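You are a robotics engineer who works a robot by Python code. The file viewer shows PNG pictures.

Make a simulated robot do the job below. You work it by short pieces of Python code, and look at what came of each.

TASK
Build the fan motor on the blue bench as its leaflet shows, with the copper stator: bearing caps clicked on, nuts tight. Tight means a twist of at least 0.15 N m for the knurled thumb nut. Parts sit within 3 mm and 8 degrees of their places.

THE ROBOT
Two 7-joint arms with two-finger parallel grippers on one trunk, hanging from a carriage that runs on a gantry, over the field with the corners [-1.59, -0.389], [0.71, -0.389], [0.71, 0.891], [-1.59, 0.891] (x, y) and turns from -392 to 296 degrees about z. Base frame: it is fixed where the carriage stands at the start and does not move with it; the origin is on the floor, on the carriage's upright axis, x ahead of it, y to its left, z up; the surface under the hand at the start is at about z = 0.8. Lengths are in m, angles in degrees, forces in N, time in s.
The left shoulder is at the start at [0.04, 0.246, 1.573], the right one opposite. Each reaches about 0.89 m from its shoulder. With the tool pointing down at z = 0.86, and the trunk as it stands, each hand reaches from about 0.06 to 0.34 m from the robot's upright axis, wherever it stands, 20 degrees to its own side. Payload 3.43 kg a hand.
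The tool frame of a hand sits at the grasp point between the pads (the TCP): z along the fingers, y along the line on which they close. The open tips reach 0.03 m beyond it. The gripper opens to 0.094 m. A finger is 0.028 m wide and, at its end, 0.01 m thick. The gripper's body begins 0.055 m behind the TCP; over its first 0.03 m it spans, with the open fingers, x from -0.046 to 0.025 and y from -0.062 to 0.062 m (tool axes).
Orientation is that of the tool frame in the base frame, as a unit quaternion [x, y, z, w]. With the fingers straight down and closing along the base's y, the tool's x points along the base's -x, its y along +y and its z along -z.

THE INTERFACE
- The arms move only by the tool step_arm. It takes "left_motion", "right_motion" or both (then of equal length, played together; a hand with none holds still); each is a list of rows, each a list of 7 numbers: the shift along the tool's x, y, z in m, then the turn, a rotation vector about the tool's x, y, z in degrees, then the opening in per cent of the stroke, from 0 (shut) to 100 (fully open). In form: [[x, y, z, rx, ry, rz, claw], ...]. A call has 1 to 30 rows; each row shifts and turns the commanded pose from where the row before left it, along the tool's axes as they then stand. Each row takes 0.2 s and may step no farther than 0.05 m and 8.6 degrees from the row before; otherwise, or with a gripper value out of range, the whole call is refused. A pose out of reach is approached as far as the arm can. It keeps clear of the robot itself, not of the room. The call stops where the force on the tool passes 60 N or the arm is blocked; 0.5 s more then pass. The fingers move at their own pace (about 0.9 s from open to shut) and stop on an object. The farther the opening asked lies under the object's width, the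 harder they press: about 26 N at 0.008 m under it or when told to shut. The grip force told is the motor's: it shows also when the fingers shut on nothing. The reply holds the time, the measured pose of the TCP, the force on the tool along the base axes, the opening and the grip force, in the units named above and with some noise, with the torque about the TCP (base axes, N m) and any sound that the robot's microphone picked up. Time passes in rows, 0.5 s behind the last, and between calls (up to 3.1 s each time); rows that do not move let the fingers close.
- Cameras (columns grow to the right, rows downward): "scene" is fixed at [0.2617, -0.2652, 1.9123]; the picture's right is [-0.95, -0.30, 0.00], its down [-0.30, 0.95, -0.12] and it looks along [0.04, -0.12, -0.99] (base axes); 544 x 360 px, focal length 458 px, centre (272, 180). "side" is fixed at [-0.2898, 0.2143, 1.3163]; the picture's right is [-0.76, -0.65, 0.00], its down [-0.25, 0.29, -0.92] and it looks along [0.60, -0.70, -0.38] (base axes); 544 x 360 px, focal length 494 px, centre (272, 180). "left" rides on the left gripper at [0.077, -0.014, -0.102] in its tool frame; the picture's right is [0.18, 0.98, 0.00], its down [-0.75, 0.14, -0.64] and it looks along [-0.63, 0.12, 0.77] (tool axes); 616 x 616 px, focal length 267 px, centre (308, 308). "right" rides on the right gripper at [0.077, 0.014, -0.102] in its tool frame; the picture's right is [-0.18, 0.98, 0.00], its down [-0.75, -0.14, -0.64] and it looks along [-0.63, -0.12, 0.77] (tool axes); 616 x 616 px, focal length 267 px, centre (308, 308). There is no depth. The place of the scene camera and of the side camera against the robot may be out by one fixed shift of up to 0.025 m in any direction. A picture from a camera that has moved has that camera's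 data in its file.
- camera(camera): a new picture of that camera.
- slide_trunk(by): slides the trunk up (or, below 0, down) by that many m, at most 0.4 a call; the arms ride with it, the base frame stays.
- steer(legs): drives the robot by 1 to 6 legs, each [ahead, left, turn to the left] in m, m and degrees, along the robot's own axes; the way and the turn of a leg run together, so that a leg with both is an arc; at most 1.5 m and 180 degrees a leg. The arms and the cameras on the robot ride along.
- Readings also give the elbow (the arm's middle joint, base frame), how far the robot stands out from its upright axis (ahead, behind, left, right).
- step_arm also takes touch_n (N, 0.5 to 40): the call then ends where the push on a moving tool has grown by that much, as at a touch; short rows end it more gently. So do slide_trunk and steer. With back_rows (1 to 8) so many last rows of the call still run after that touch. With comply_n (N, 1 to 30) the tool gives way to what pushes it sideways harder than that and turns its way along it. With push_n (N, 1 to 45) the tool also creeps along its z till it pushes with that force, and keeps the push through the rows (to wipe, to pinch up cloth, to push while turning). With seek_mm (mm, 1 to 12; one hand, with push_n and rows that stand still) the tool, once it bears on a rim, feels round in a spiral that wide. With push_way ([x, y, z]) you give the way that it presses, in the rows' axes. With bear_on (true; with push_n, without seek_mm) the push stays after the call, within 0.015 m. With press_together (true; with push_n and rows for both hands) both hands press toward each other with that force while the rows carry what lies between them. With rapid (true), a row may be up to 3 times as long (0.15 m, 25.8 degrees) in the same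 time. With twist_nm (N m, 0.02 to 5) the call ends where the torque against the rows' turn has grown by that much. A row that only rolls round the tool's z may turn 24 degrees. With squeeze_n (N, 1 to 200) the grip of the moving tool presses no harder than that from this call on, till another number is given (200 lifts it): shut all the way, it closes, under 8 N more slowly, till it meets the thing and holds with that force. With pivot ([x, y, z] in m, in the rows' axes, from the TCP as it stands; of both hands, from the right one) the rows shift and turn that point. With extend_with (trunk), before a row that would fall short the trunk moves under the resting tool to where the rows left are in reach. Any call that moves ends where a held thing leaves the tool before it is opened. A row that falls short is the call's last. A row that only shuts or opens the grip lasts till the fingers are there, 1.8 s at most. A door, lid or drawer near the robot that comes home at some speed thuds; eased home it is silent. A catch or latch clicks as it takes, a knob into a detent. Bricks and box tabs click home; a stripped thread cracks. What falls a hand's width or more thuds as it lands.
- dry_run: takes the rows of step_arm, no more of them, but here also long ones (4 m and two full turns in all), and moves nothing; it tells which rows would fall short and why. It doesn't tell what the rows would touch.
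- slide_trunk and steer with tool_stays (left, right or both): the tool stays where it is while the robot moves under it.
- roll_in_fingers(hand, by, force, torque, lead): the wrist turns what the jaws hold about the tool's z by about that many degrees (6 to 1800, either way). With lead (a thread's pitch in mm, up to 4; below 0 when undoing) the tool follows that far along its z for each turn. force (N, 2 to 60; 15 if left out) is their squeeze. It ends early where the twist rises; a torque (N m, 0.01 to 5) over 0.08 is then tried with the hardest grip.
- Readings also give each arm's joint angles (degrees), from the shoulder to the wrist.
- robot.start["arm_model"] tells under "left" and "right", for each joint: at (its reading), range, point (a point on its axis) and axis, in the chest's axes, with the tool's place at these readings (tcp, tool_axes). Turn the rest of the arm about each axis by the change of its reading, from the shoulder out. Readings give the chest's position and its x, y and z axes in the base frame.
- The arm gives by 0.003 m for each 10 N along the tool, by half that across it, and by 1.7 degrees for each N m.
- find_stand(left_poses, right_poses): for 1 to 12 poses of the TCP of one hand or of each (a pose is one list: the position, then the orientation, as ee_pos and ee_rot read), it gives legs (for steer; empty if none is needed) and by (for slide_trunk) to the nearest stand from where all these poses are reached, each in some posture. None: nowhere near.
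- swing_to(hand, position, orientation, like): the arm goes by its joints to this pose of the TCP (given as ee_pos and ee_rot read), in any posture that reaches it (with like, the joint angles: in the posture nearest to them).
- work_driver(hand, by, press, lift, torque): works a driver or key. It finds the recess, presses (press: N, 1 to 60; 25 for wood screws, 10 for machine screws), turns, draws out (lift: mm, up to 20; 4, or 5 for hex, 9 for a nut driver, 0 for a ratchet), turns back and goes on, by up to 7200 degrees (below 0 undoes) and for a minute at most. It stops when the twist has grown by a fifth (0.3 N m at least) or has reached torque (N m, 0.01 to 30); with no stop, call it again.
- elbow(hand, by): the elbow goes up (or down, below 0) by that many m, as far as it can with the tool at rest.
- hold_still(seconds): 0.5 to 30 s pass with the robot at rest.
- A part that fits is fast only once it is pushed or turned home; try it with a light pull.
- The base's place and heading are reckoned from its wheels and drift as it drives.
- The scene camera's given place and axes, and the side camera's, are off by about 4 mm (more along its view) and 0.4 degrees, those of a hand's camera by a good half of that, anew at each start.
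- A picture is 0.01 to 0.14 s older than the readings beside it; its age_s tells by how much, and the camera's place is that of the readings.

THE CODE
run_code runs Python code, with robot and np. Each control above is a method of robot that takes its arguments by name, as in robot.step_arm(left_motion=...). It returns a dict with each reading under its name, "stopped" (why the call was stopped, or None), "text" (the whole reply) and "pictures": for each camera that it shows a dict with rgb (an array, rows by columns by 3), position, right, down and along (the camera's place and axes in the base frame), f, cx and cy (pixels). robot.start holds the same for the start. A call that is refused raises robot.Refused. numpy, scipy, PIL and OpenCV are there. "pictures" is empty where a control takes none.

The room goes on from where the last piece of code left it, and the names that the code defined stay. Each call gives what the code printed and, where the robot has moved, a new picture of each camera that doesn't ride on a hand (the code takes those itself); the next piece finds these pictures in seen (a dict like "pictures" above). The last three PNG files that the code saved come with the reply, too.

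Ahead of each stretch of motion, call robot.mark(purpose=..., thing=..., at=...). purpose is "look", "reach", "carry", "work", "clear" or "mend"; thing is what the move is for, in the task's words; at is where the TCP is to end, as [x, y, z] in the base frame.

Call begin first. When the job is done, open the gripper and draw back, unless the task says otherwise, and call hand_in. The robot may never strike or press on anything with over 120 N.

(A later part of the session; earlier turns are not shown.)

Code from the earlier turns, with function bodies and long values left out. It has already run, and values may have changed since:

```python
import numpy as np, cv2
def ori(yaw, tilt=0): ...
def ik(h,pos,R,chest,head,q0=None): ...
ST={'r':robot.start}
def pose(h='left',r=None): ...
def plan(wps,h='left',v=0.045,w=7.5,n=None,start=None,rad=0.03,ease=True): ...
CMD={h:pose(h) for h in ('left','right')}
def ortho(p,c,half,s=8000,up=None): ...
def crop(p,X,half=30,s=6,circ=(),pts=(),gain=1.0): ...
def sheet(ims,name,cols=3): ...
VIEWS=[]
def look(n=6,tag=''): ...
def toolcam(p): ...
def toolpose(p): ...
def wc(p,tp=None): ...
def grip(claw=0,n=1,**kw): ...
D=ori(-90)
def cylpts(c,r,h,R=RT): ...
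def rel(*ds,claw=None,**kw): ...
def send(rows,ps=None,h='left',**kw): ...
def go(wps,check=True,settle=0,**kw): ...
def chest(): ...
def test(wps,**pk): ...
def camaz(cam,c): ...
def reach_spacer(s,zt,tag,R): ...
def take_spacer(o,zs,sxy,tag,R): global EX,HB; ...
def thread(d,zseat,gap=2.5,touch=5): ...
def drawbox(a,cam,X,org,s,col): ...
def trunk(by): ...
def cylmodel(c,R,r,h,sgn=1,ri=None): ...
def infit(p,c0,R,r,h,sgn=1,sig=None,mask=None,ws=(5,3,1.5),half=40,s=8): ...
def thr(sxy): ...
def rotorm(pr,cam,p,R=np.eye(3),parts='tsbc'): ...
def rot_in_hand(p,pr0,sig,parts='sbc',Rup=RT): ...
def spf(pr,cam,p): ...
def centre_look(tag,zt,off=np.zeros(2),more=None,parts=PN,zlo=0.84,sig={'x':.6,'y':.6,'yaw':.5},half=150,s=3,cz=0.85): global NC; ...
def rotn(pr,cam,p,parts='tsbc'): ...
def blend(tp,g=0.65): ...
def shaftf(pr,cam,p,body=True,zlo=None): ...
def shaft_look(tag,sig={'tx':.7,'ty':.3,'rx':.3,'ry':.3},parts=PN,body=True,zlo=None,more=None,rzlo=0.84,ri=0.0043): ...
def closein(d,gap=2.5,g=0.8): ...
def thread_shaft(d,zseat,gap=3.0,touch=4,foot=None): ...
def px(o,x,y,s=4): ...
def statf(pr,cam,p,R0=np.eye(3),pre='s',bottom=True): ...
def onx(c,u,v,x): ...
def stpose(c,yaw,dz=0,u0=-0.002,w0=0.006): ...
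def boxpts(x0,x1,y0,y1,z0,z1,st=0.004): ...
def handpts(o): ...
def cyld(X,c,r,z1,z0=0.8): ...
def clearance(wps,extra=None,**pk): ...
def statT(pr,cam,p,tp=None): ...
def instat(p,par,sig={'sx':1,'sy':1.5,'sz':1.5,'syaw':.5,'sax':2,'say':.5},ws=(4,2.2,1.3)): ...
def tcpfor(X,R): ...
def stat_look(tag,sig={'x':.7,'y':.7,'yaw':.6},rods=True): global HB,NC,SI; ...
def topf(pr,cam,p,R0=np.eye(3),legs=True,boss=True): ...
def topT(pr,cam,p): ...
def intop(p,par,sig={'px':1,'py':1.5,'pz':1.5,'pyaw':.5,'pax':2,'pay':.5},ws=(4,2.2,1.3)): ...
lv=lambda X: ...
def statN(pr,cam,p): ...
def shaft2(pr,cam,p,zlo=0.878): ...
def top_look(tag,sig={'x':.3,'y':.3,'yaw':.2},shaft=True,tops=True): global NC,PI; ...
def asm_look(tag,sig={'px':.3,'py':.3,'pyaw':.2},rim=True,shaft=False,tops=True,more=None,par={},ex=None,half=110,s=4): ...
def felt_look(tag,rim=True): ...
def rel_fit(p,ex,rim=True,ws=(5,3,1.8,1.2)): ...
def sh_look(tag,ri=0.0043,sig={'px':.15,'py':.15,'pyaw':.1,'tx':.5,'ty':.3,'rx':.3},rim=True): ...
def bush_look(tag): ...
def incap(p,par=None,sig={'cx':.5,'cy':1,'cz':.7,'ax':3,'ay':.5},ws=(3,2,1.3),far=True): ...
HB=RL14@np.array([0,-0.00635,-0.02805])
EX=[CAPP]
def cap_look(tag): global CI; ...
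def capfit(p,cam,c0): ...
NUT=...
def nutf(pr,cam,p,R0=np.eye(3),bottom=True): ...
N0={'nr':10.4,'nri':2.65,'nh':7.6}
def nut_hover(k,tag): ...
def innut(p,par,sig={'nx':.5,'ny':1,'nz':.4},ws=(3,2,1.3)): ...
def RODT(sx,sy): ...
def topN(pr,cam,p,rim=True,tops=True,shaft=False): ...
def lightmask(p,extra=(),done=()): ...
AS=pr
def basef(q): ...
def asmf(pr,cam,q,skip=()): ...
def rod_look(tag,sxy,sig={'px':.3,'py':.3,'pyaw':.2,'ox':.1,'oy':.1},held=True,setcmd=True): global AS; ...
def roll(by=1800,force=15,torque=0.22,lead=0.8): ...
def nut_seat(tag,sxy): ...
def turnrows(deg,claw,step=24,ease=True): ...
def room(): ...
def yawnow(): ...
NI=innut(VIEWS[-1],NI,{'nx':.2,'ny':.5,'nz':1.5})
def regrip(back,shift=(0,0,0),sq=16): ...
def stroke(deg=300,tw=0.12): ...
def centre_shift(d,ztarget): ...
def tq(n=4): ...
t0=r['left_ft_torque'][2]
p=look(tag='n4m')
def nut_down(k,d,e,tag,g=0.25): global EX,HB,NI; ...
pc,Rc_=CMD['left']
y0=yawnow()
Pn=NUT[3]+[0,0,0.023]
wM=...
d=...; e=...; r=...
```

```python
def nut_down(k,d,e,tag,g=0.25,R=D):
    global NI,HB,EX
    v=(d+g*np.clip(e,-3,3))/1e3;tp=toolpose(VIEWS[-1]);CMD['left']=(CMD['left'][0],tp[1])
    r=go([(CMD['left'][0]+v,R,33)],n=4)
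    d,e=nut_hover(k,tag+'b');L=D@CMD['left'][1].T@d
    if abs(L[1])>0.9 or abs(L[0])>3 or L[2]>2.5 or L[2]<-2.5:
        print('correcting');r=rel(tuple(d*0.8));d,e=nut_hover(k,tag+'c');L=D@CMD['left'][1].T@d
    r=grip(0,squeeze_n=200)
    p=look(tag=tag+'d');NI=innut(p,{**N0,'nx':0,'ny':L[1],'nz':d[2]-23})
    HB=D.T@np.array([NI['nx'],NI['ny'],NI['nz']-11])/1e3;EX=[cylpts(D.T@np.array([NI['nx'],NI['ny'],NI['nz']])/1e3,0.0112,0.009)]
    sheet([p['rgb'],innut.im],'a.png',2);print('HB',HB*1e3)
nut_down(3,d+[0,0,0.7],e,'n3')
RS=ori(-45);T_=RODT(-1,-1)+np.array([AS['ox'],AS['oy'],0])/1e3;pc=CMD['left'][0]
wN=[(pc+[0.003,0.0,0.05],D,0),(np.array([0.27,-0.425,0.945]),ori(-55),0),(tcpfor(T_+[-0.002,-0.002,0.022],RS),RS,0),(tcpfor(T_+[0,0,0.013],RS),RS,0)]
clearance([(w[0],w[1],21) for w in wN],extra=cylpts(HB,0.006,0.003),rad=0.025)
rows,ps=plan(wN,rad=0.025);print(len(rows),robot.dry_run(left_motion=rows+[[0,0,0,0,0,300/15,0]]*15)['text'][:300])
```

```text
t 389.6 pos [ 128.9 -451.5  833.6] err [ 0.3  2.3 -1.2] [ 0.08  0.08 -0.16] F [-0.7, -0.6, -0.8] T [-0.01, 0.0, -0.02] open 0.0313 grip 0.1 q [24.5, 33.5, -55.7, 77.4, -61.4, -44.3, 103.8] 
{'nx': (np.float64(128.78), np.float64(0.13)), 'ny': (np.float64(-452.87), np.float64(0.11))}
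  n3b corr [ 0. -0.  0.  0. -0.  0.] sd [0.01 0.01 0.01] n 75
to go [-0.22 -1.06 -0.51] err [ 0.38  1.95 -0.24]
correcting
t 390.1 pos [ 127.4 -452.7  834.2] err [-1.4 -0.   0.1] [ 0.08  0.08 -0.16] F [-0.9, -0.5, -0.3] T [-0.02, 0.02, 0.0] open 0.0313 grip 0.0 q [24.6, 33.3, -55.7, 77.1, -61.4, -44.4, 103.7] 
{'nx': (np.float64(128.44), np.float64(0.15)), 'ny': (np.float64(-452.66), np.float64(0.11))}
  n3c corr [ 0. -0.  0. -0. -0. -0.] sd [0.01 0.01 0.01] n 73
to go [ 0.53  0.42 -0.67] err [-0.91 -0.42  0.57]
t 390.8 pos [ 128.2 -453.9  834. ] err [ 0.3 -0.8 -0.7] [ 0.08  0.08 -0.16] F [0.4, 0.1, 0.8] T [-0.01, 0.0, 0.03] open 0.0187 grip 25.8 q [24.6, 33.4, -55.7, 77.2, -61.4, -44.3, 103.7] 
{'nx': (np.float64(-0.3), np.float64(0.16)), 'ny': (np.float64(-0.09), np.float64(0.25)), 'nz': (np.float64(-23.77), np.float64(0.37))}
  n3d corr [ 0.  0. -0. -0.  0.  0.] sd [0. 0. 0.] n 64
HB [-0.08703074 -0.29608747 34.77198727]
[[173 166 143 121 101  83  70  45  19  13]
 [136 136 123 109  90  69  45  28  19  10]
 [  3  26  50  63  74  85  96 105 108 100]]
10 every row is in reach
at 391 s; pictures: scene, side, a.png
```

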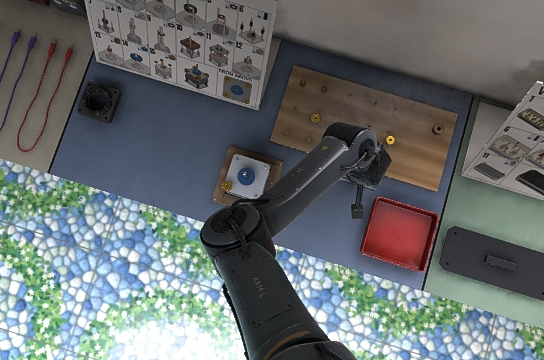

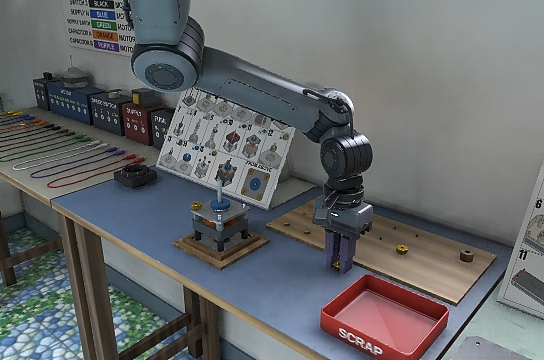

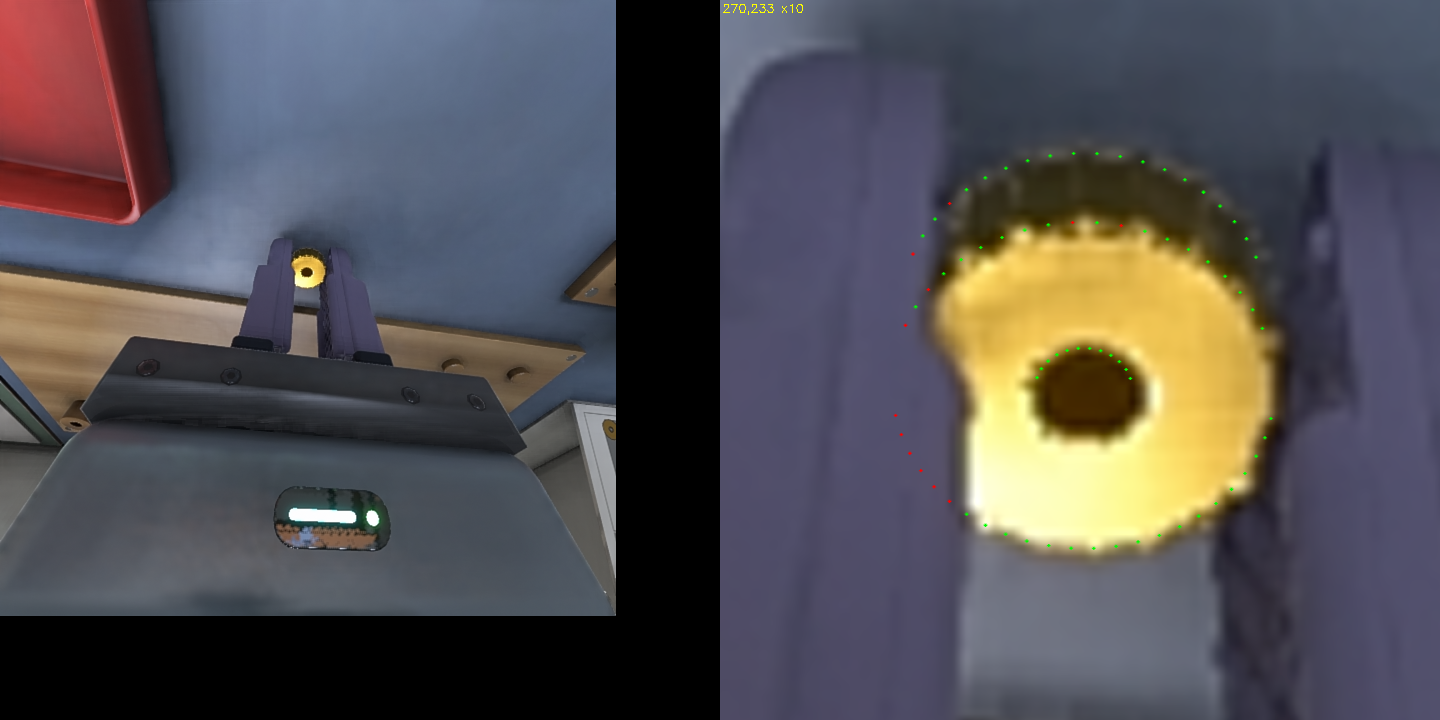

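```python
HB[1]=-0.0001
robot.mark(purpose='carry',thing='knurled thumb nut',at=[float(x) for x in tcpfor(T_,RS)])
r=go(wN,rad=0.025);print(room())
d=rod_look('n3e',(-1,-1),sig={'px':.6,'py':.6,'pyaw':.4,'ox':.3,'oy':.3})
```

```text
t 393.3 pos [ 327.3 -409.7  935. ] err [ 0.7 -1.4 -2.4] [ 0.04  0.11 -0.03] F [-0.5, 0.2, -1.1] T [-0.02, 0.0, 0.02] open 0.0187 grip 26.2 q [13.0, 62.9, -38.6, 95.8, -68.9, -28.5, 146.4] 
[330.0, -30.0]
{'px': (np.float64(359.13), np.float64(0.19)), 'py': (np.float64(-376.31), np.float64(0.22)), 'pyaw': (np.float64(-0.91), np.float64(0.18)), 'ox': (np.float64(0.43), np.float64(0.22)), 'oy': (np.float64(0.54), np.float64(0.16))}
  n3e corr [-0.98  0.74  0.56  0.02  0.02 -0.  ] sd [0.18 0.23 0.34] n 161
TCP [ 327.2  -409.15  936.7 ] vs cmd [ 0.57 -0.89 -0.67] axis tilt [-0.16  0.12]
to go [ -1.05   0.96 -12.33]
at 393 s; pictures: scene, side, a.png
```

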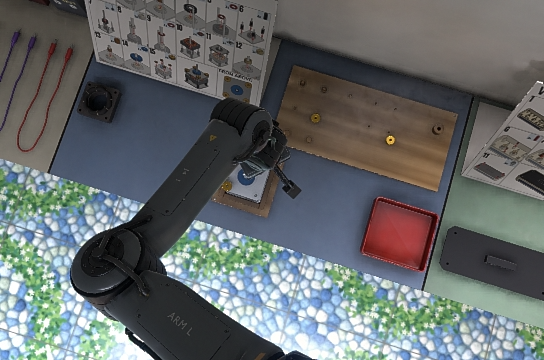

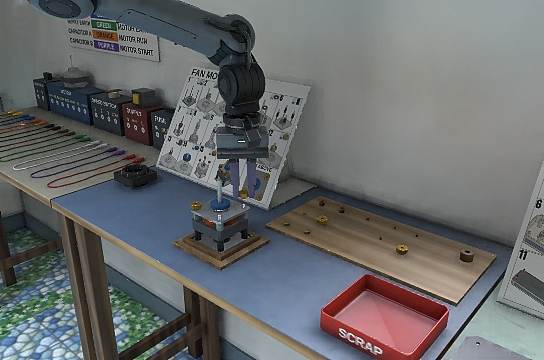

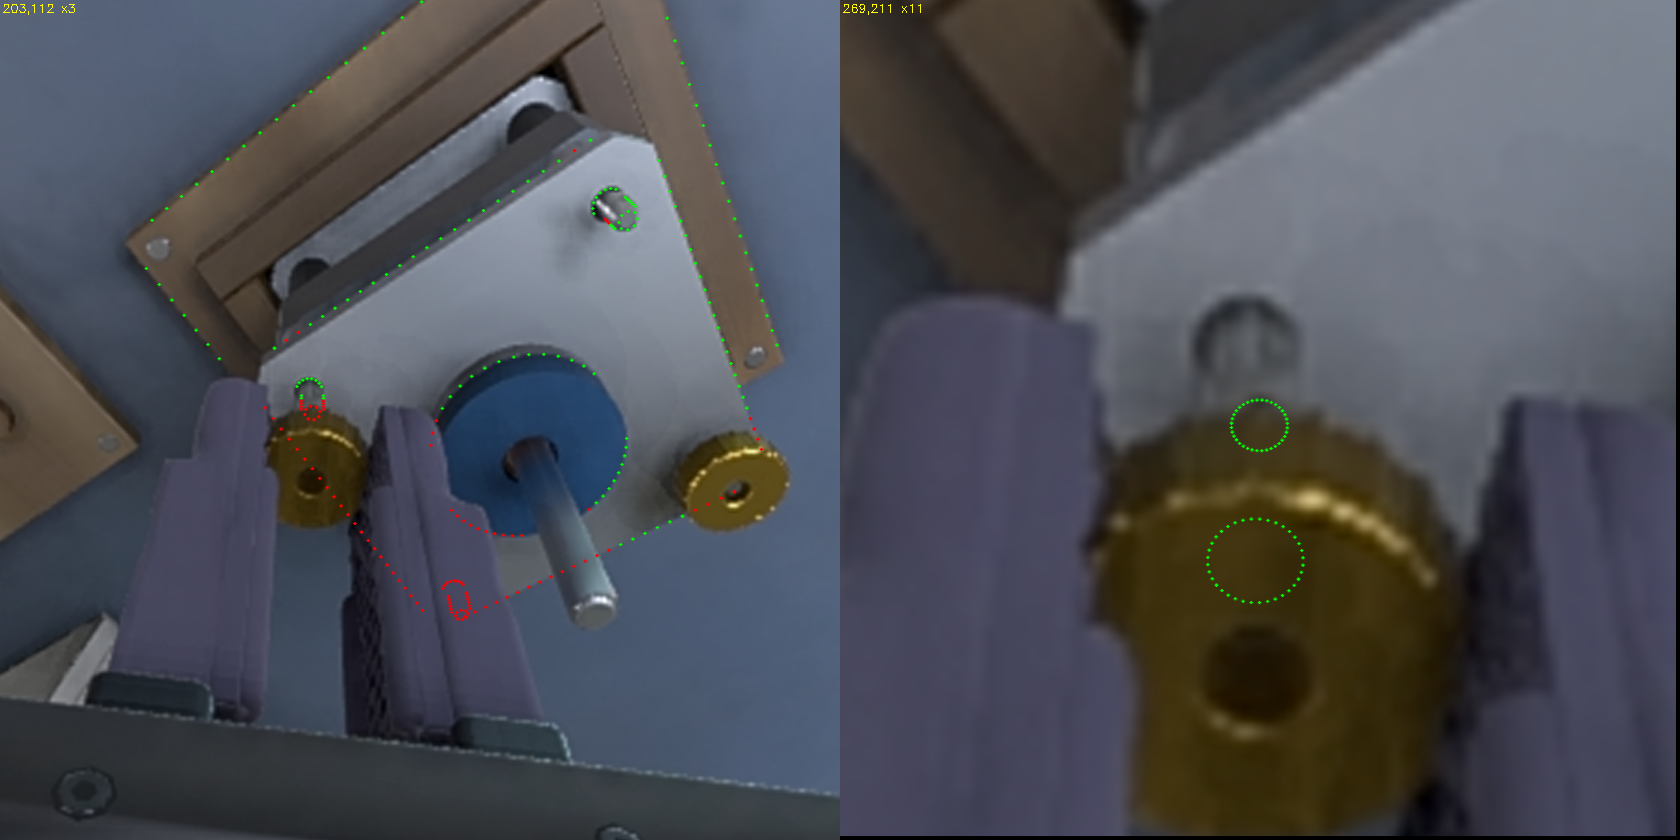

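```python
AS['ox']=0.05;AS['oy']=0.2
r=rel((-0.65,0.25,-5),(-0.4,0.15,-4.3))
d=rod_look('n3f',(-1,-1),sig={'px':.3,'py':.3,'pyaw':.2})
```

```text
t 394.1 pos [ 326.  -408.5  924.7] err [-0.1  0.2 -2.7] [ 0.04  0.11 -0.18] F [-0.2, 0.7, -0.3] T [0.02, -0.01, 0.03] open 0.0187 grip 26.3 q [12.7, 61.9, -39.1, 94.5, -67.7, -29.0, 145.1] 
{'px': (np.float64(359.09), np.float64(0.18)), 'py': (np.float64(-376.33), np.float64(0.18)), 'pyaw': (np.float64(-0.9), np.float64(0.15))}
  n3f corr [-1.06  0.09  0.91  0.01  0.01 -0.01] sd [0.18 0.2  0.37] n 146
TCP [ 325.5  -408.24  926.52] vs cmd [-0.64  0.51 -0.88] axis tilt [-0.14  0.17]
to go [ 0.22 -0.34 -2.15]
at 394 s; pictures: scene, side, a.png
```

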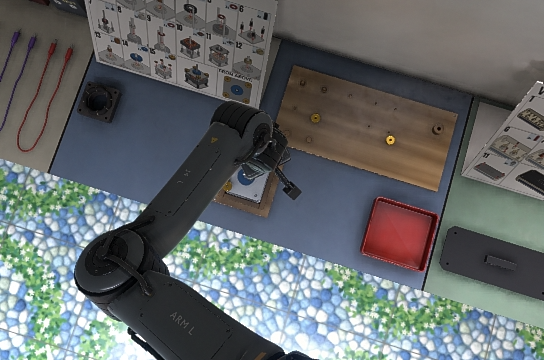

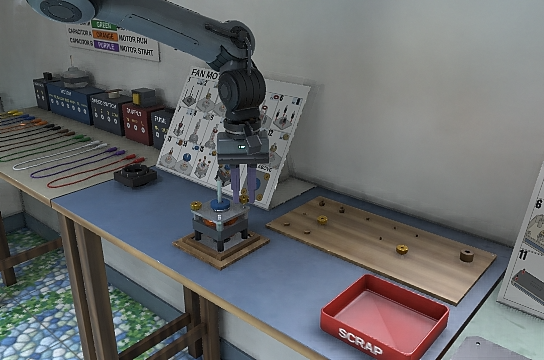

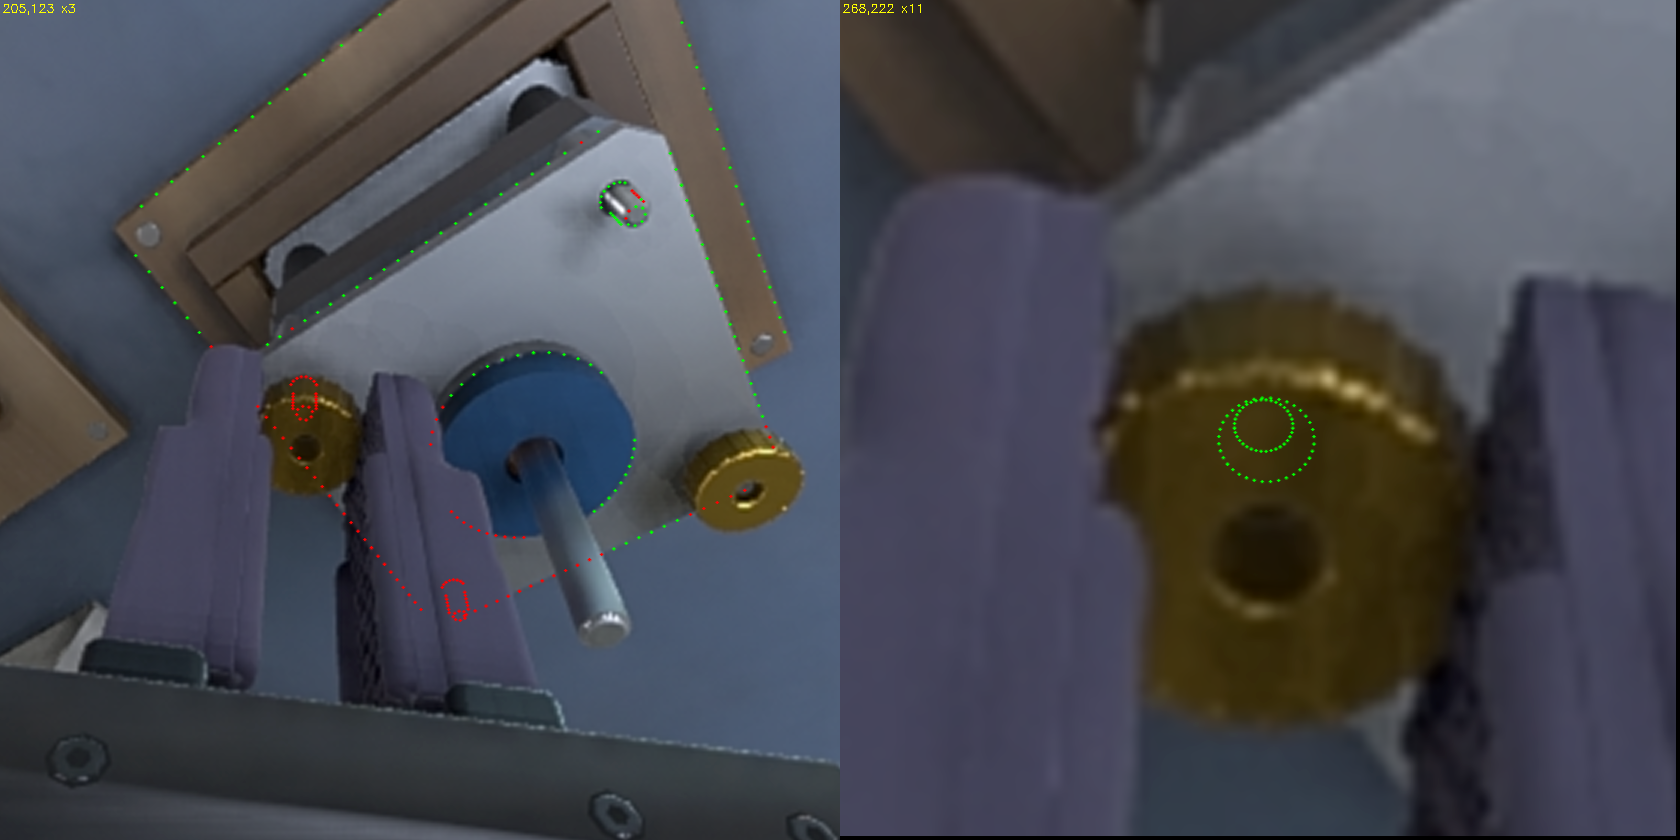

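```python
r=rel((0.1,-0.2,-0.8),(0,0,-1.2),(0,0,-1.2),(0,0,-1.2),(0,0,-1.3),(0,0,-1.5),(0,0,-1.5),(0,0,-1.5),(0,0,-1.3),touch_n=3)
d=rod_look('n3g',(-1,-1),sig={'px':.3,'py':.3,'pyaw':.2})
```

```text
t 396.4 pos [ 326.6 -409.3  917.8] err [0. 0. 0.] [ 0.04  0.11 -0.18] F [0.9, -0.4, 0.4] T [0.0, 0.01, -0.03] open 0.0187 grip 26.2 q [12.6, 61.1, -39.4, 93.1, -66.5, -29.3, 143.7] STOP
   > stopped in row 9 (left hand): the force on the tool changed by as much as was asked; the commanded pose now lies on the row's line, as far along as the tool got
{'px': (np.float64(359.0), np.float64(0.17)), 'py': (np.float64(-376.45), np.float64(0.19)), 'pyaw': (np.float64(-0.88), np.float64(0.15))}
  n3g corr [-1.02  0.52  0.47  0.01  0.02 -0.01] sd [0.17 0.2  0.36] n 145
TCP [ 325.74 -408.56  918.07] vs cmd [-0.86  0.74  0.27] axis tilt [-0.14  0.12]
to go [-0.1  -0.11  6.3 ]
at 396 s; pictures: scene, side, a.png
```

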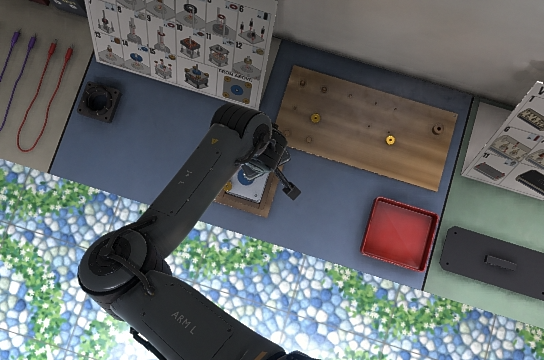

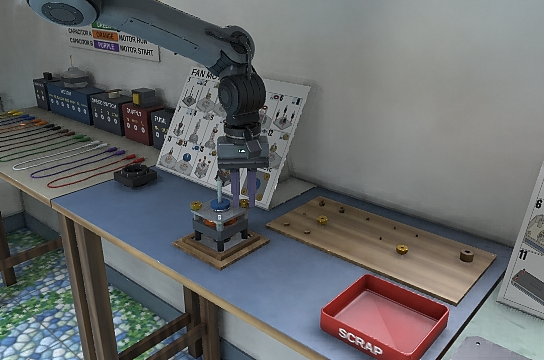

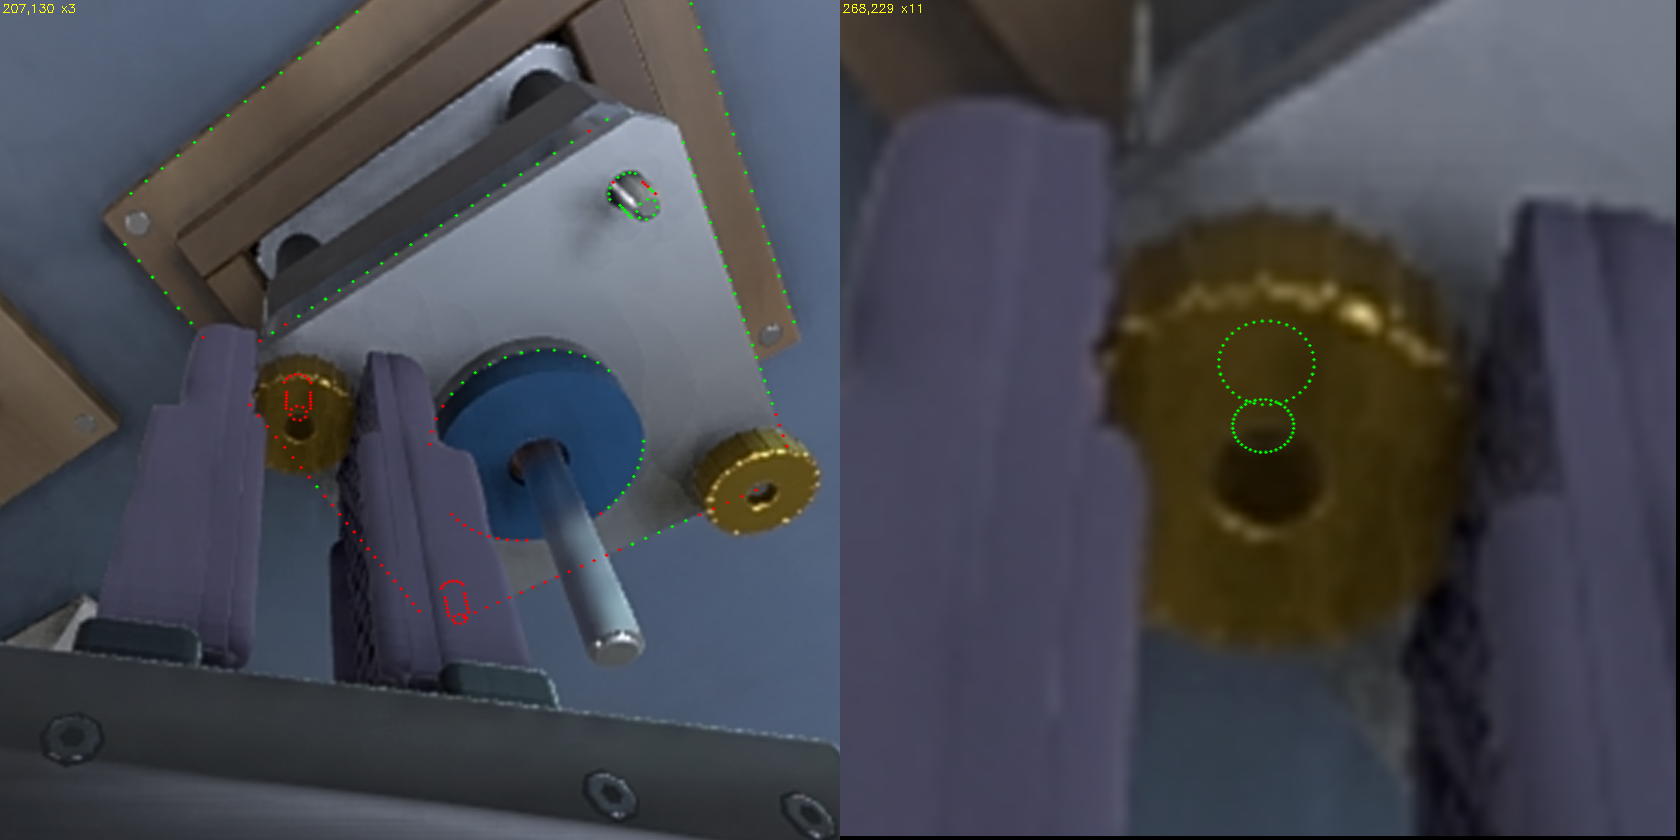

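```python
def regrip(back,d,ztarget,sq=16):
    tp=VIEWS[-1]['tp'];R=tp[1]
    sh=R.T@np.array([0.7*d[0],0.7*d[1],0.8*(ztarget-tp[0][2]*1e3)])/1e3
    ax=np.cross(R[:,2],[0,0,-1]);rv=0.6*np.degrees(R.T@ax)
    if np.linalg.norm(rv)<0.12: rv=rv*0
    return send([[0,0,0,0,0,0,27],[*map(float,sh),float(rv[0]),float(rv[1]),0,27]]+turnrows(-back,27)+[[0,0,0,0,0,0,0]],None,squeeze_n=sq)
def run_down(sxy,tag,deg=310,nmax=6):
    tot=0;ztop=894.2
    for i in range(nmax):
        y0=yawnow();r=send(turnrows(deg,0),None,push_n=3,twist_nm=0.12,squeeze_n=16)
        t=(y0-yawnow())%360;tot+=t
        d=rod_look(f'{tag}{i}',sxy,sig={'px':.5,'py':.5,'pyaw':.3})
        print('>>> stroke',i,'turned',round(t),'total',round(tot),'room',room())
        if r['stopped']: return r,tot
        if np.hypot(d[0],d[1])>2.5: print('off axis');return r,tot
        regrip(deg,d,max(ztop-tot/450+24,914.7))
    return r,tot
print(robot.dry_run(left_motion=turnrows(310,0))['text'][:100])
robot.mark(purpose='work',thing='knurled thumb nut',at=[0.3257,-0.4086,0.914])
r,tot=run_down((-1,-1),'n3s')
```

```text
every row is in reach
t 400.2 pos [ 326.1 -409.5  916.6] err [0. 0. 0.] [0. 0. 0.] F [-0.7, 0.8, 3.5] T [0.02, 0.02, 0.04] open 0.019 grip 16.2 q [39.0, 67.5, -77.6, 94.9, -55.3, -20.0, -157.5] 
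{'px': (np.float64(358.56), np.float64(0.21)), 'py': (np.float64(-376.44), np.float64(0.27)), 'pyaw': (np.float64(-0.77), np.float64(0.22))}
  n3s0 corr [-1.69  1.19  0.89  0.03  0.02  0.01] sd [0.17 0.21 0.36] n 115
TCP [ 325.48 -408.49  917.07] vs cmd [-0.62  1.01  0.47] axis tilt [-0.18  0.27]
to go [-0.31 -0.38  7.31]
>>> stroke 0 turned 310 total 310 room [20.0, -340.0]
t 405.1 pos [ 326.4 -407.9  915.7] err [ 1.1  0.9 -1.7] [-0.02  0.09  0.01] F [2.0, 2.3, 0.9] T [-0.06, 0.03, 0.01] open 0.019 grip 14.5 q [9.6, 59.2, -34.4, 92.6, -68.3, -31.2, 142.1] 
t 408.9 pos [ 325.4 -409.3  915.3] err [0. 0. 0.] [0. 0. 0.] F [-0.2, 1.5, 3.4] T [0.02, -0.03, 0.0] open 0.0191 grip 14.6 q [37.0, 67.4, -75.1, 94.9, -55.4, -20.6, -158.3] 
{'px': (np.float64(358.42), np.float64(0.21)), 'py': (np.float64(-376.41), np.float64(0.27)), 'pyaw': (np.float64(-0.67), np.float64(0.22))}
  n3s1 corr [-1.37  0.86  0.46  0.02  0.02  0.01] sd [0.17 0.21 0.35] n 114
TCP [ 324.76 -408.47  915.58] vs cmd [-0.64  0.83  0.28] axis tilt [-0.21  0.01]
to go [ 0.36 -0.27  8.79]
>>> stroke 1 turned 310 total 620 room [10.0, -350.0]
t 413.6 pos [ 325.9 -409.6  915.4] err [ 0.9 -0.9 -1.2] [ 0.13 -0.29  0.6 ] F [1.2, 0.3, 0.2] T [-0.01, -0.08, 0.03] open 0.0192 grip 15.4 q [7.5, 57.6, -30.7, 92.2, -69.5, -33.1, 141.2] 
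t 417.3 pos [ 327.2 -408.6  914.1] err [0. 0. 0.] [0. 0. 0.] F [1.6, 1.1, 2.6] T [0.01, -0.02, 0.0] open 0.0192 grip 14.2 q [35.7, 67.1, -73.4, 94.7, -55.9, -21.3, -158.3] 
{'px': (np.float64(358.22), np.float64(0.21)), 'py': (np.float64(-376.45), np.float64(0.27)), 'pyaw': (np.float64(-0.56), np.float64(0.22))}
  n3s2 corr [-2.48  0.12  0.42  0.01  0.03  0.01] sd [0.17 0.21 0.35] n 116
TCP [ 325.12 -408.39  914.53] vs cmd [-2.08  0.21  0.43] axis tilt [0.23 0.02]
to go [-0.41 -0.45  9.84]
>>> stroke 2 turned 310 total 930 room [10.0, -350.0]
t 422.2 pos [ 326.7 -406.9  915.1] err [ 1.9  1.8 -0.7] [-0.15  0.14  0.04] F [0.4, -0.6, -1.0] T [0.03, 0.02, 0.0] open 0.0194 grip 14.1 q [5.8, 56.5, -28.1, 92.0, -70.0, -34.1, 139.9] 
t 425.9 pos [ 327.1 -408.7  913.3] err [0. 0. 0.] [0. 0. 0.] F [1.2, 0.2, 3.1] T [-0.03, -0.09, 0.02] open 0.0189 grip 14.8 q [34.7, 66.9, -72.3, 94.3, -56.0, -21.2, -159.0] 
{'px': (np.float64(358.28), np.float64(0.21)), 'py': (np.float64(-376.44), np.float64(0.27)), 'pyaw': (np.float64(-0.5), np.float64(0.22))}
  n3s3 corr [-2.23  0.52  0.53  0.02  0.02  0.01] sd [0.18 0.21 0.37] n 109
TCP [ 324.9  -408.36  913.92] vs cmd [-2.2   0.34  0.62] axis tilt [-0.16 -0.  ]
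to go [ 0.15 -0.5  10.46]
>>> stroke 3 turned 310 total 1241 room [10.0, -350.0]
t 430.9 pos [ 327.2 -407.8  913.1] err [ 2.2  0.9 -2. ] [-0.04 -0.22  0.37] F [0.7, 0.0, -0.2] T [0.02, 0.02, -0.01] open 0.0195 grip 14.0 q [4.9, 55.6, -26.5, 91.7, -70.4, -35.0, 139.3] 
t 433.8 pos [ 327.9 -409.7  913.1] err [0. 0. 0.] [0. 0. 0.] F [1.2, -0.8, 1.0] T [0.01, -0.02, 0.06] open 0.0191 grip 12.9 q [23.6, 65.0, -57.2, 93.6, -59.7, -24.9, -49.0] STOP
   > stopped in row 10 (left hand): the torque grew by the amount asked; the commanded pose is now the measured one
{'px': (np.float64(358.41), np.float64(0.24)), 'py': (np.float64(-375.95), np.float64(0.26)), 'pyaw': (np.float64(-0.61), np.float64(0.23))}
  n3s4 corr [-0.71 -0.74  0.74  0.01  0.   -0.02] sd [0.18 0.24 0.39] n 89
TCP [ 326.78 -410.08  914.27] vs cmd [-1.12 -0.38  1.17] axis tilt [ 0.16 -0.32]
to go [-1.82  1.75 10.1 ]
>>> stroke 4 turned 197 total 1438 room [130.0, -240.0]
at 434 s; pictures: scene, side, a.png
```

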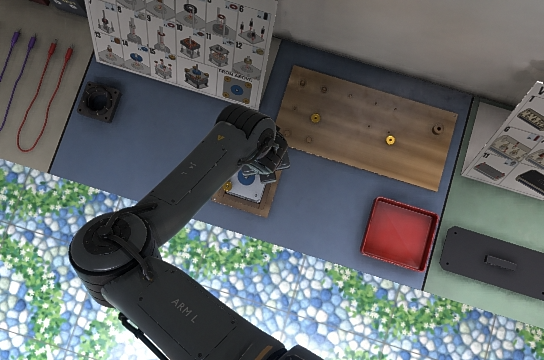

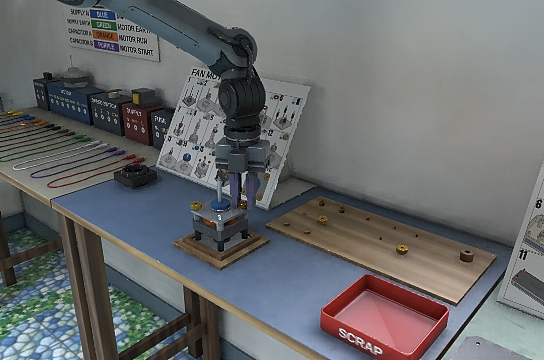

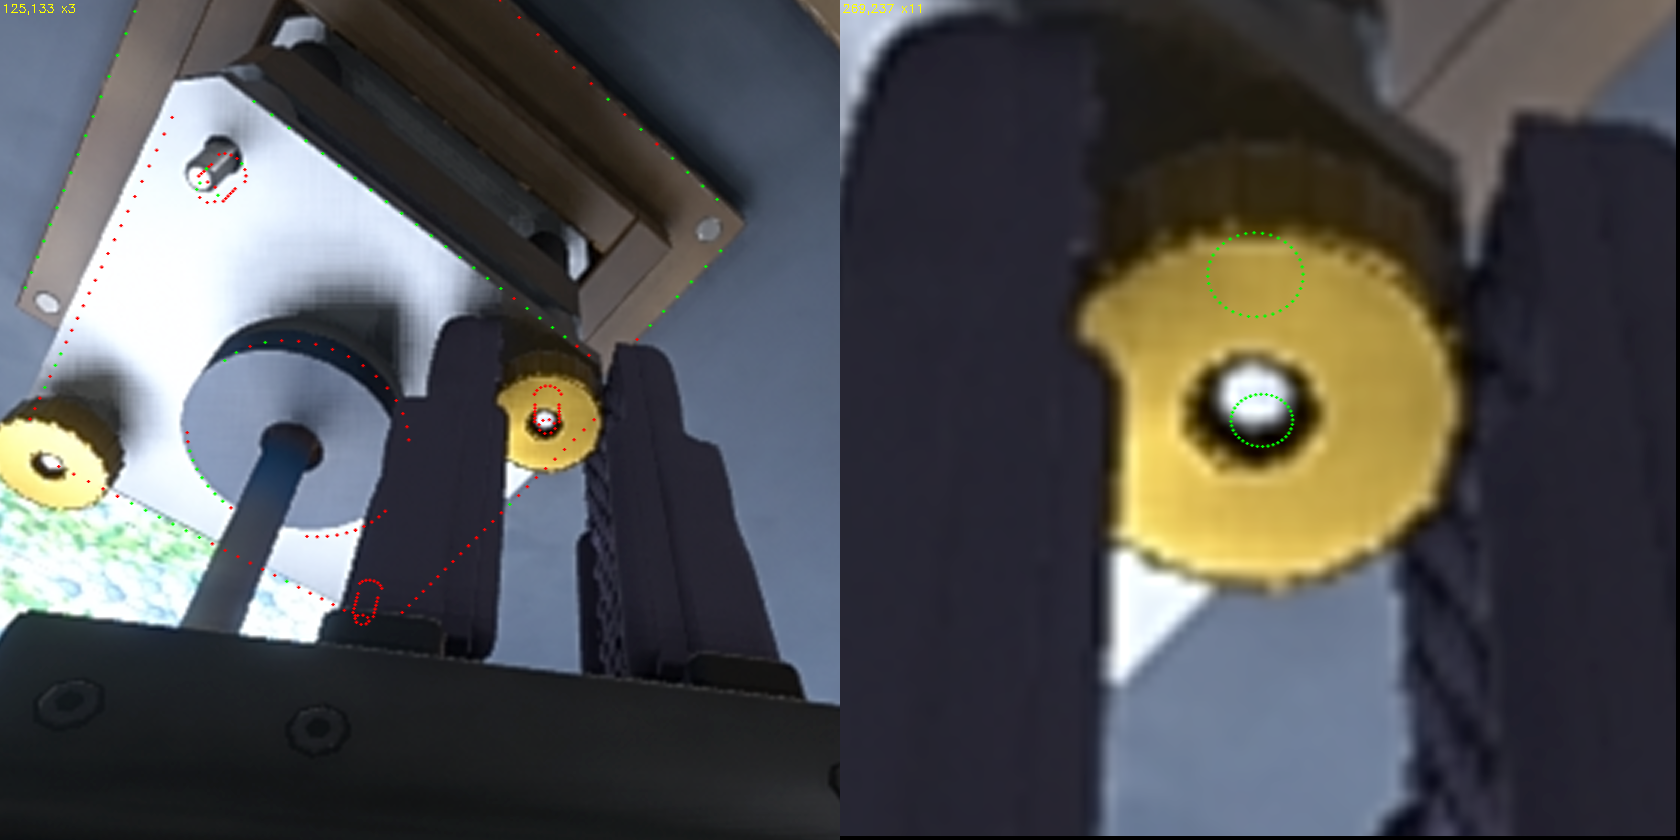

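```python
def tighten(target=0.25):
    t0=ST['r']['left_ft_torque'][2];y0=yawnow()
    r=send([[0,0,0,0,0,0,0]]+[[0,0,0,0,0,3.0,0]]*24,None,twist_nm=float(np.clip(target-min(t0,0.05),0.2,0.35)),squeeze_n=200)
    print('turned',round((y0-yawnow())%360,1),r['stopped'])
    if r['stopped']:
        r=send([[0,0,0,0,0,1.0,0]]*2+[[0,0,0,0,0,0,0]]*2,None)
        print('HELD TORQUE',r['left_ft_torque'],r['left_mean force'],'z',r['left_ee_pos'][2],'yaw',yawnow())
    p=look(tag='tight');sheet([p['rgb'],crop(toolcam(p),[0,0,0.022],36,11,gain=1.3)],'a.png',2)
tighten()
```

```text
t 436.2 pos [ 327.9 -409.6  913.1] err [0. 0. 0.] [0. 0. 0.] F [-0.3, 0.5, -0.3] T [-0.02, -0.03, -0.04] open 0.0189 grip 26.0 q [24.6, 65.2, -58.6, 93.7, -59.2, -24.4, -59.8] STOP
   > stopped in row 6 (left hand): the torque grew by the amount asked; the commanded pose is now the measured one
turned 11.0 stopped in row 6 (left hand): the torque grew by the amount asked; the commanded pose is now the measured one
t 437.1 pos [ 327.8 -409.6  913.1] err [-0.1  0.   0. ] [ 0.02 -0.15  0.69] F [2.2, 0.1, 0.6] T [-0.02, 0.0, 0.18] open 0.0189 grip 26.2 q [24.7, 65.2, -58.8, 93.7, -59.2, -24.5, -61.0] 
HELD TORQUE [-0.02, 0.0, 0.18] [1.66, 0.48, 0.14] z 0.9131 yaw 105.93911836585917
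at 437 s; pictures: scene, side, a.png
```

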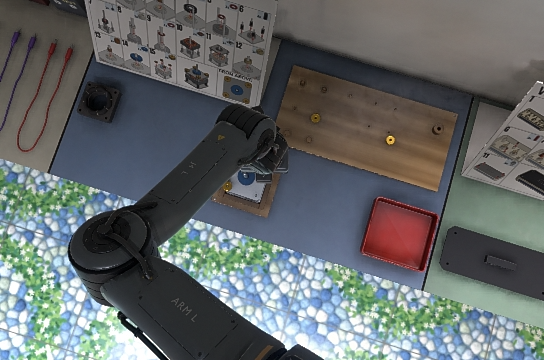

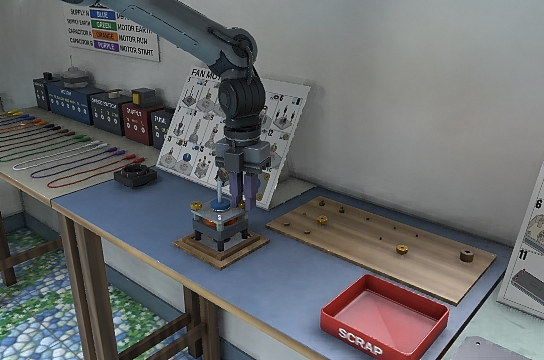

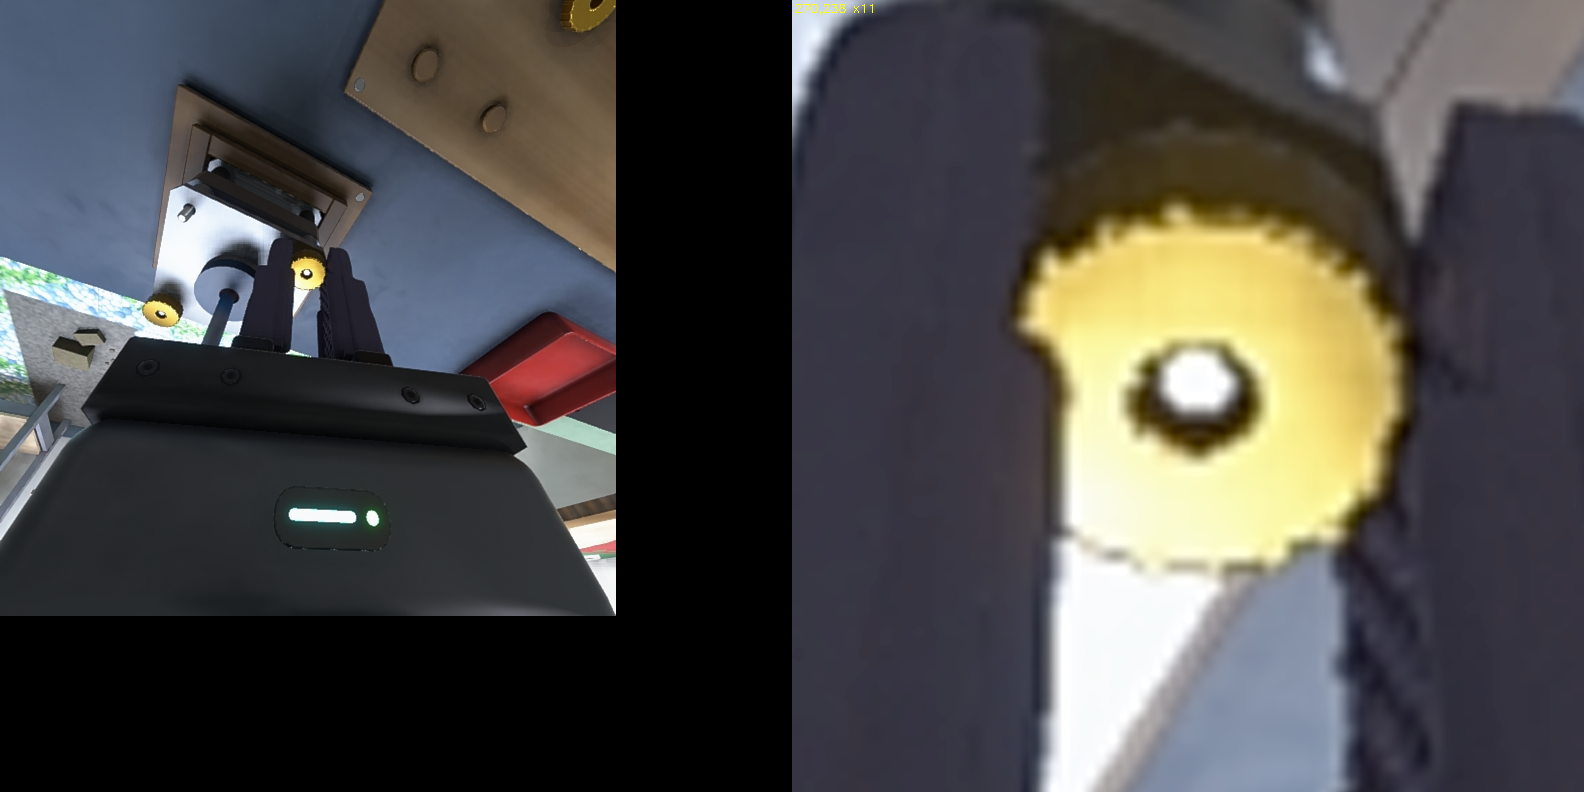

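```python
r=send([[0,0,0,0,0,2.5,0]]*4+[[0,0,0,0,0,0,0]]*2,None)
print('HELD TORQUE',r['left_ft_torque'],r['left_mean force'],yawnow())
```

```text
t 438.4 pos [ 327.8 -409.6  913. ] err [-0.1  0.  -0.1] [ 0.26 -0.2   0.59] F [1.7, 1.5, 0.8] T [0.0, -0.02, 0.26] open 0.0189 grip 25.7 q [25.8, 65.3, -60.2, 93.6, -59.1, -24.1, -70.7] 
HELD TORQUE [0.0, -0.02, 0.26] [1.77, 0.6, -0.39] 95.83812750588572
at 438 s; pictures: scene, side
```

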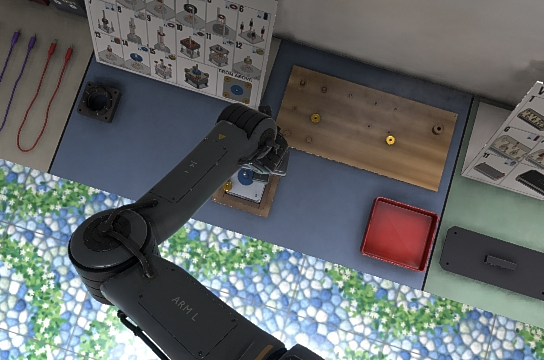

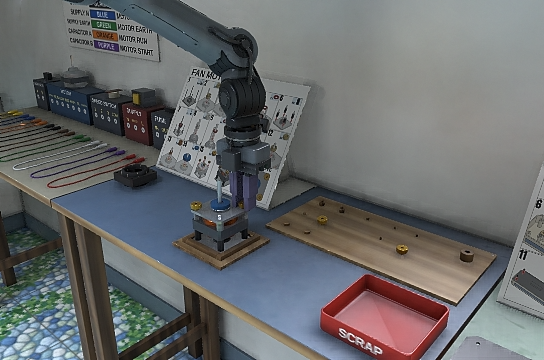

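```python
DONE=[(1,1),(-1,-1)]
V=lambda t:[q for q in VIEWS if q['tag']==t][0]
ims=[ortho(wc(V('tight')),[0.2495,-0.5687,0.808],0.07,5000),ortho(wc(V('s3bh')),[0.2495,-0.5687,0.808],0.07,5000),ortho(wc(V('x1')),[0.0636,-0.5708,0.808],0.07,5000),ortho(wc(V('r1')),[0.0636,-0.5708,0.808],0.07,5000)]
sheet(ims,'a.png',2)
ch,hd=chest()
for k in (1,2): print(np.round(ik('left',NUT[k]+[0,0,0.023],D,ch,hd,[30,40,-60,60,-60,-30,100])[0]))
```

```text
[ 46.  31. -70.  45. -58. -21.  90.]
[ 45.  14. -69.  45. -60. -33. 102.]
at 438 s; pictures: a.png
```

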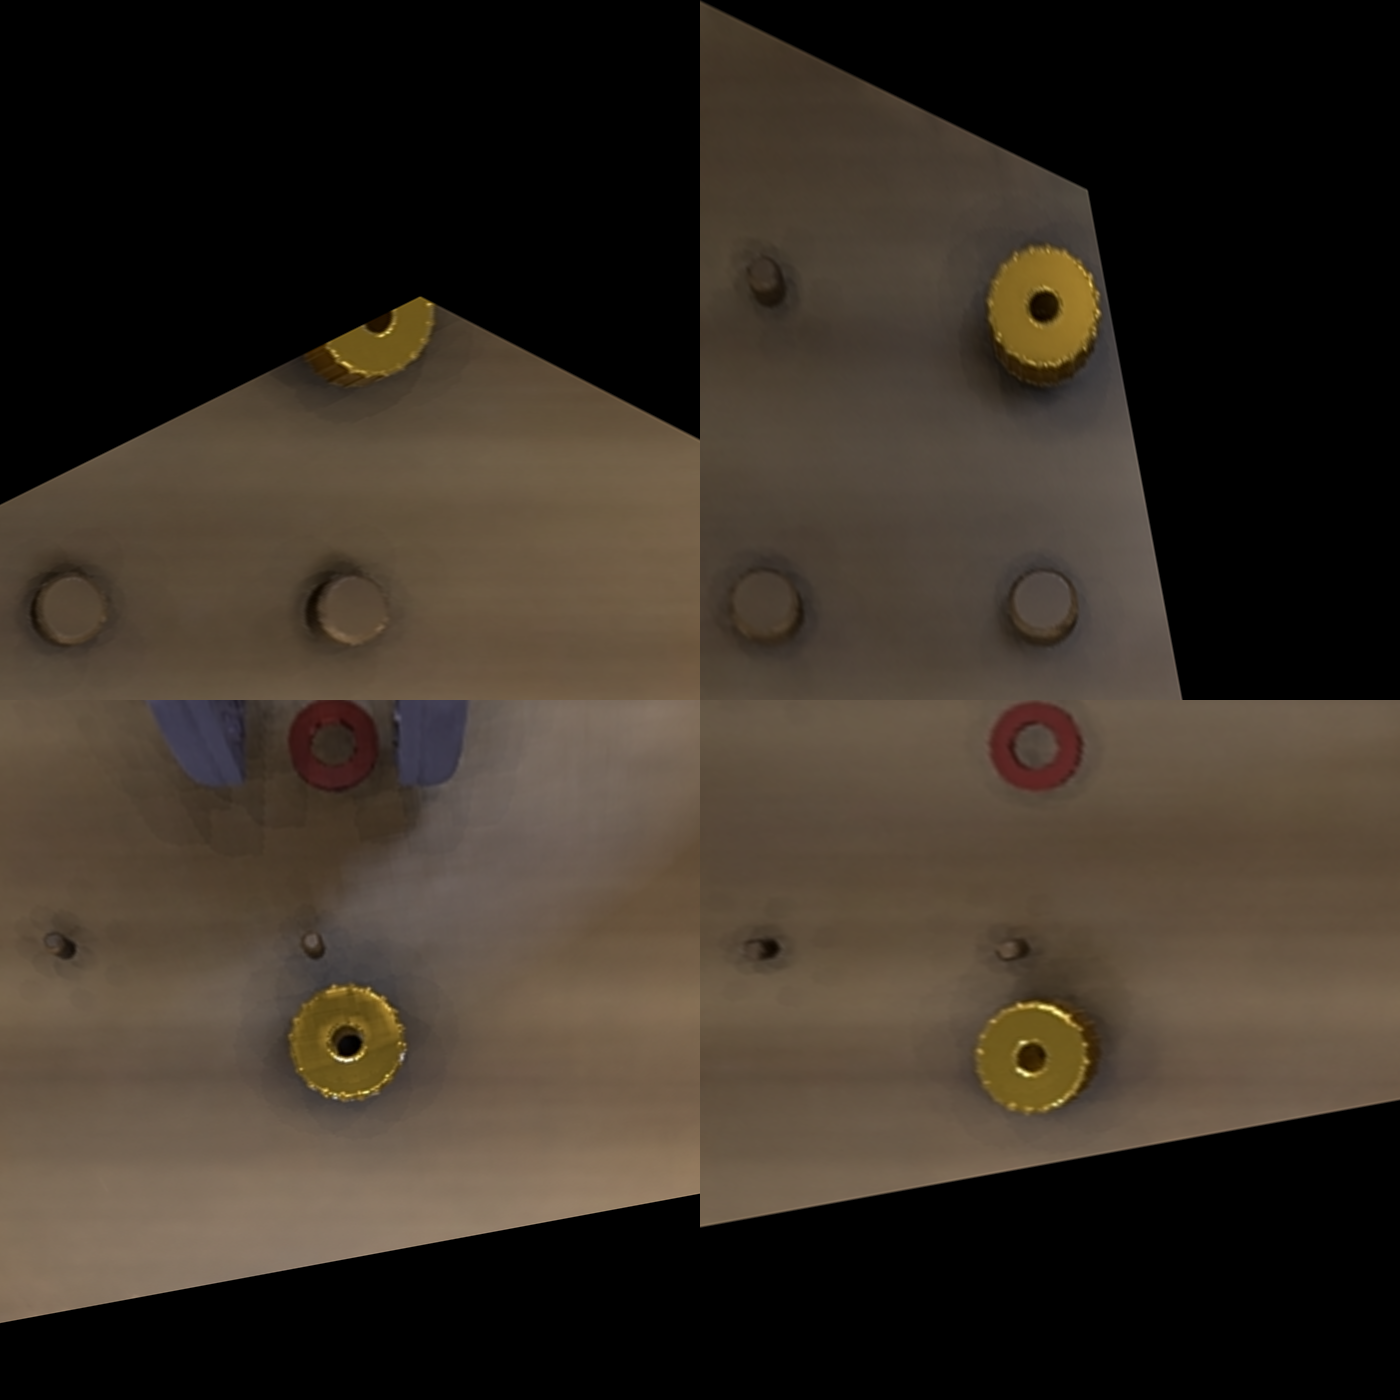

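```python
robot.mark(purpose='clear',thing='knurled thumb nut',at=[0.32,-0.42,0.95])
r=grip(27)
q=look(tag='rel2');tp=toolpose(q);CMD['left']=tp;pc,Rc_=tp;y0=yawnow();print(y0)
R1=ori(-158);Pn=NUT[1]+[0,0,0.0237]
wM=[(pc+[-0.001,-0.001,0.028],Rc_,27),(pc+[-0.03,-0.055,0.04],ori(y0+35),36),(Pn+[0.004,0.008,0.055],ori(-170),38),(Pn+[0,0,0.022],R1,38)]
clearance(wM,rad=0.02)
if test(wM,rad=0.02):
    robot.mark(purpose='reach',thing='knurled thumb nut',at=[float(x) for x in Pn])
    r=go(wM,rad=0.02)
    d,e=nut_hover(1,'n1a')
```

```text
t 439.3 pos [ 327.5 -408.7  912. ] err [-0.4  0.9 -1.1] [ 0.18 -0.13  0.11] F [0.8, 0.0, 0.2] T [0.02, -0.02, -0.04] open 0.0255 grip 0.0 q [25.8, 65.3, -60.2, 93.6, -59.1, -24.1, -71.2] 
95.35230983091714
[[ 12  14  22  33  44  56  69  82  88  94 100 109 119 132 127 121 120]
 [ 10  17  24  26  30  36  44  52  63  74  82  90 101 111 117 109 103]
 [ 88 104 113 116 118 119 116 110 103  97  90  84  77  69  56  42  35]]
17 every row is in reach
t 443.3 pos [ 249.1 -567.7  864.8] err [-0.4  1.   0.1] [-0.16  0.2   0.15] F [-0.1, 0.0, 0.5] T [0.05, 0.01, 0.0] open 0.0356 grip 0.1 q [37.6, 31.8, -48.0, 50.6, -64.1, -35.6, 14.6] 
{'nx': (np.float64(250.35), np.float64(0.12)), 'ny': (np.float64(-568.38), np.float64(0.17))}
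  n1a corr [-0. -0. -0.  0. -0. -0.] sd [0.01 0.01 0.01] n 70
to go [  0.97  -0.76 -23.59] err [-0.12  1.08  0.89]
at 443 s; pictures: scene, side, a.png
```

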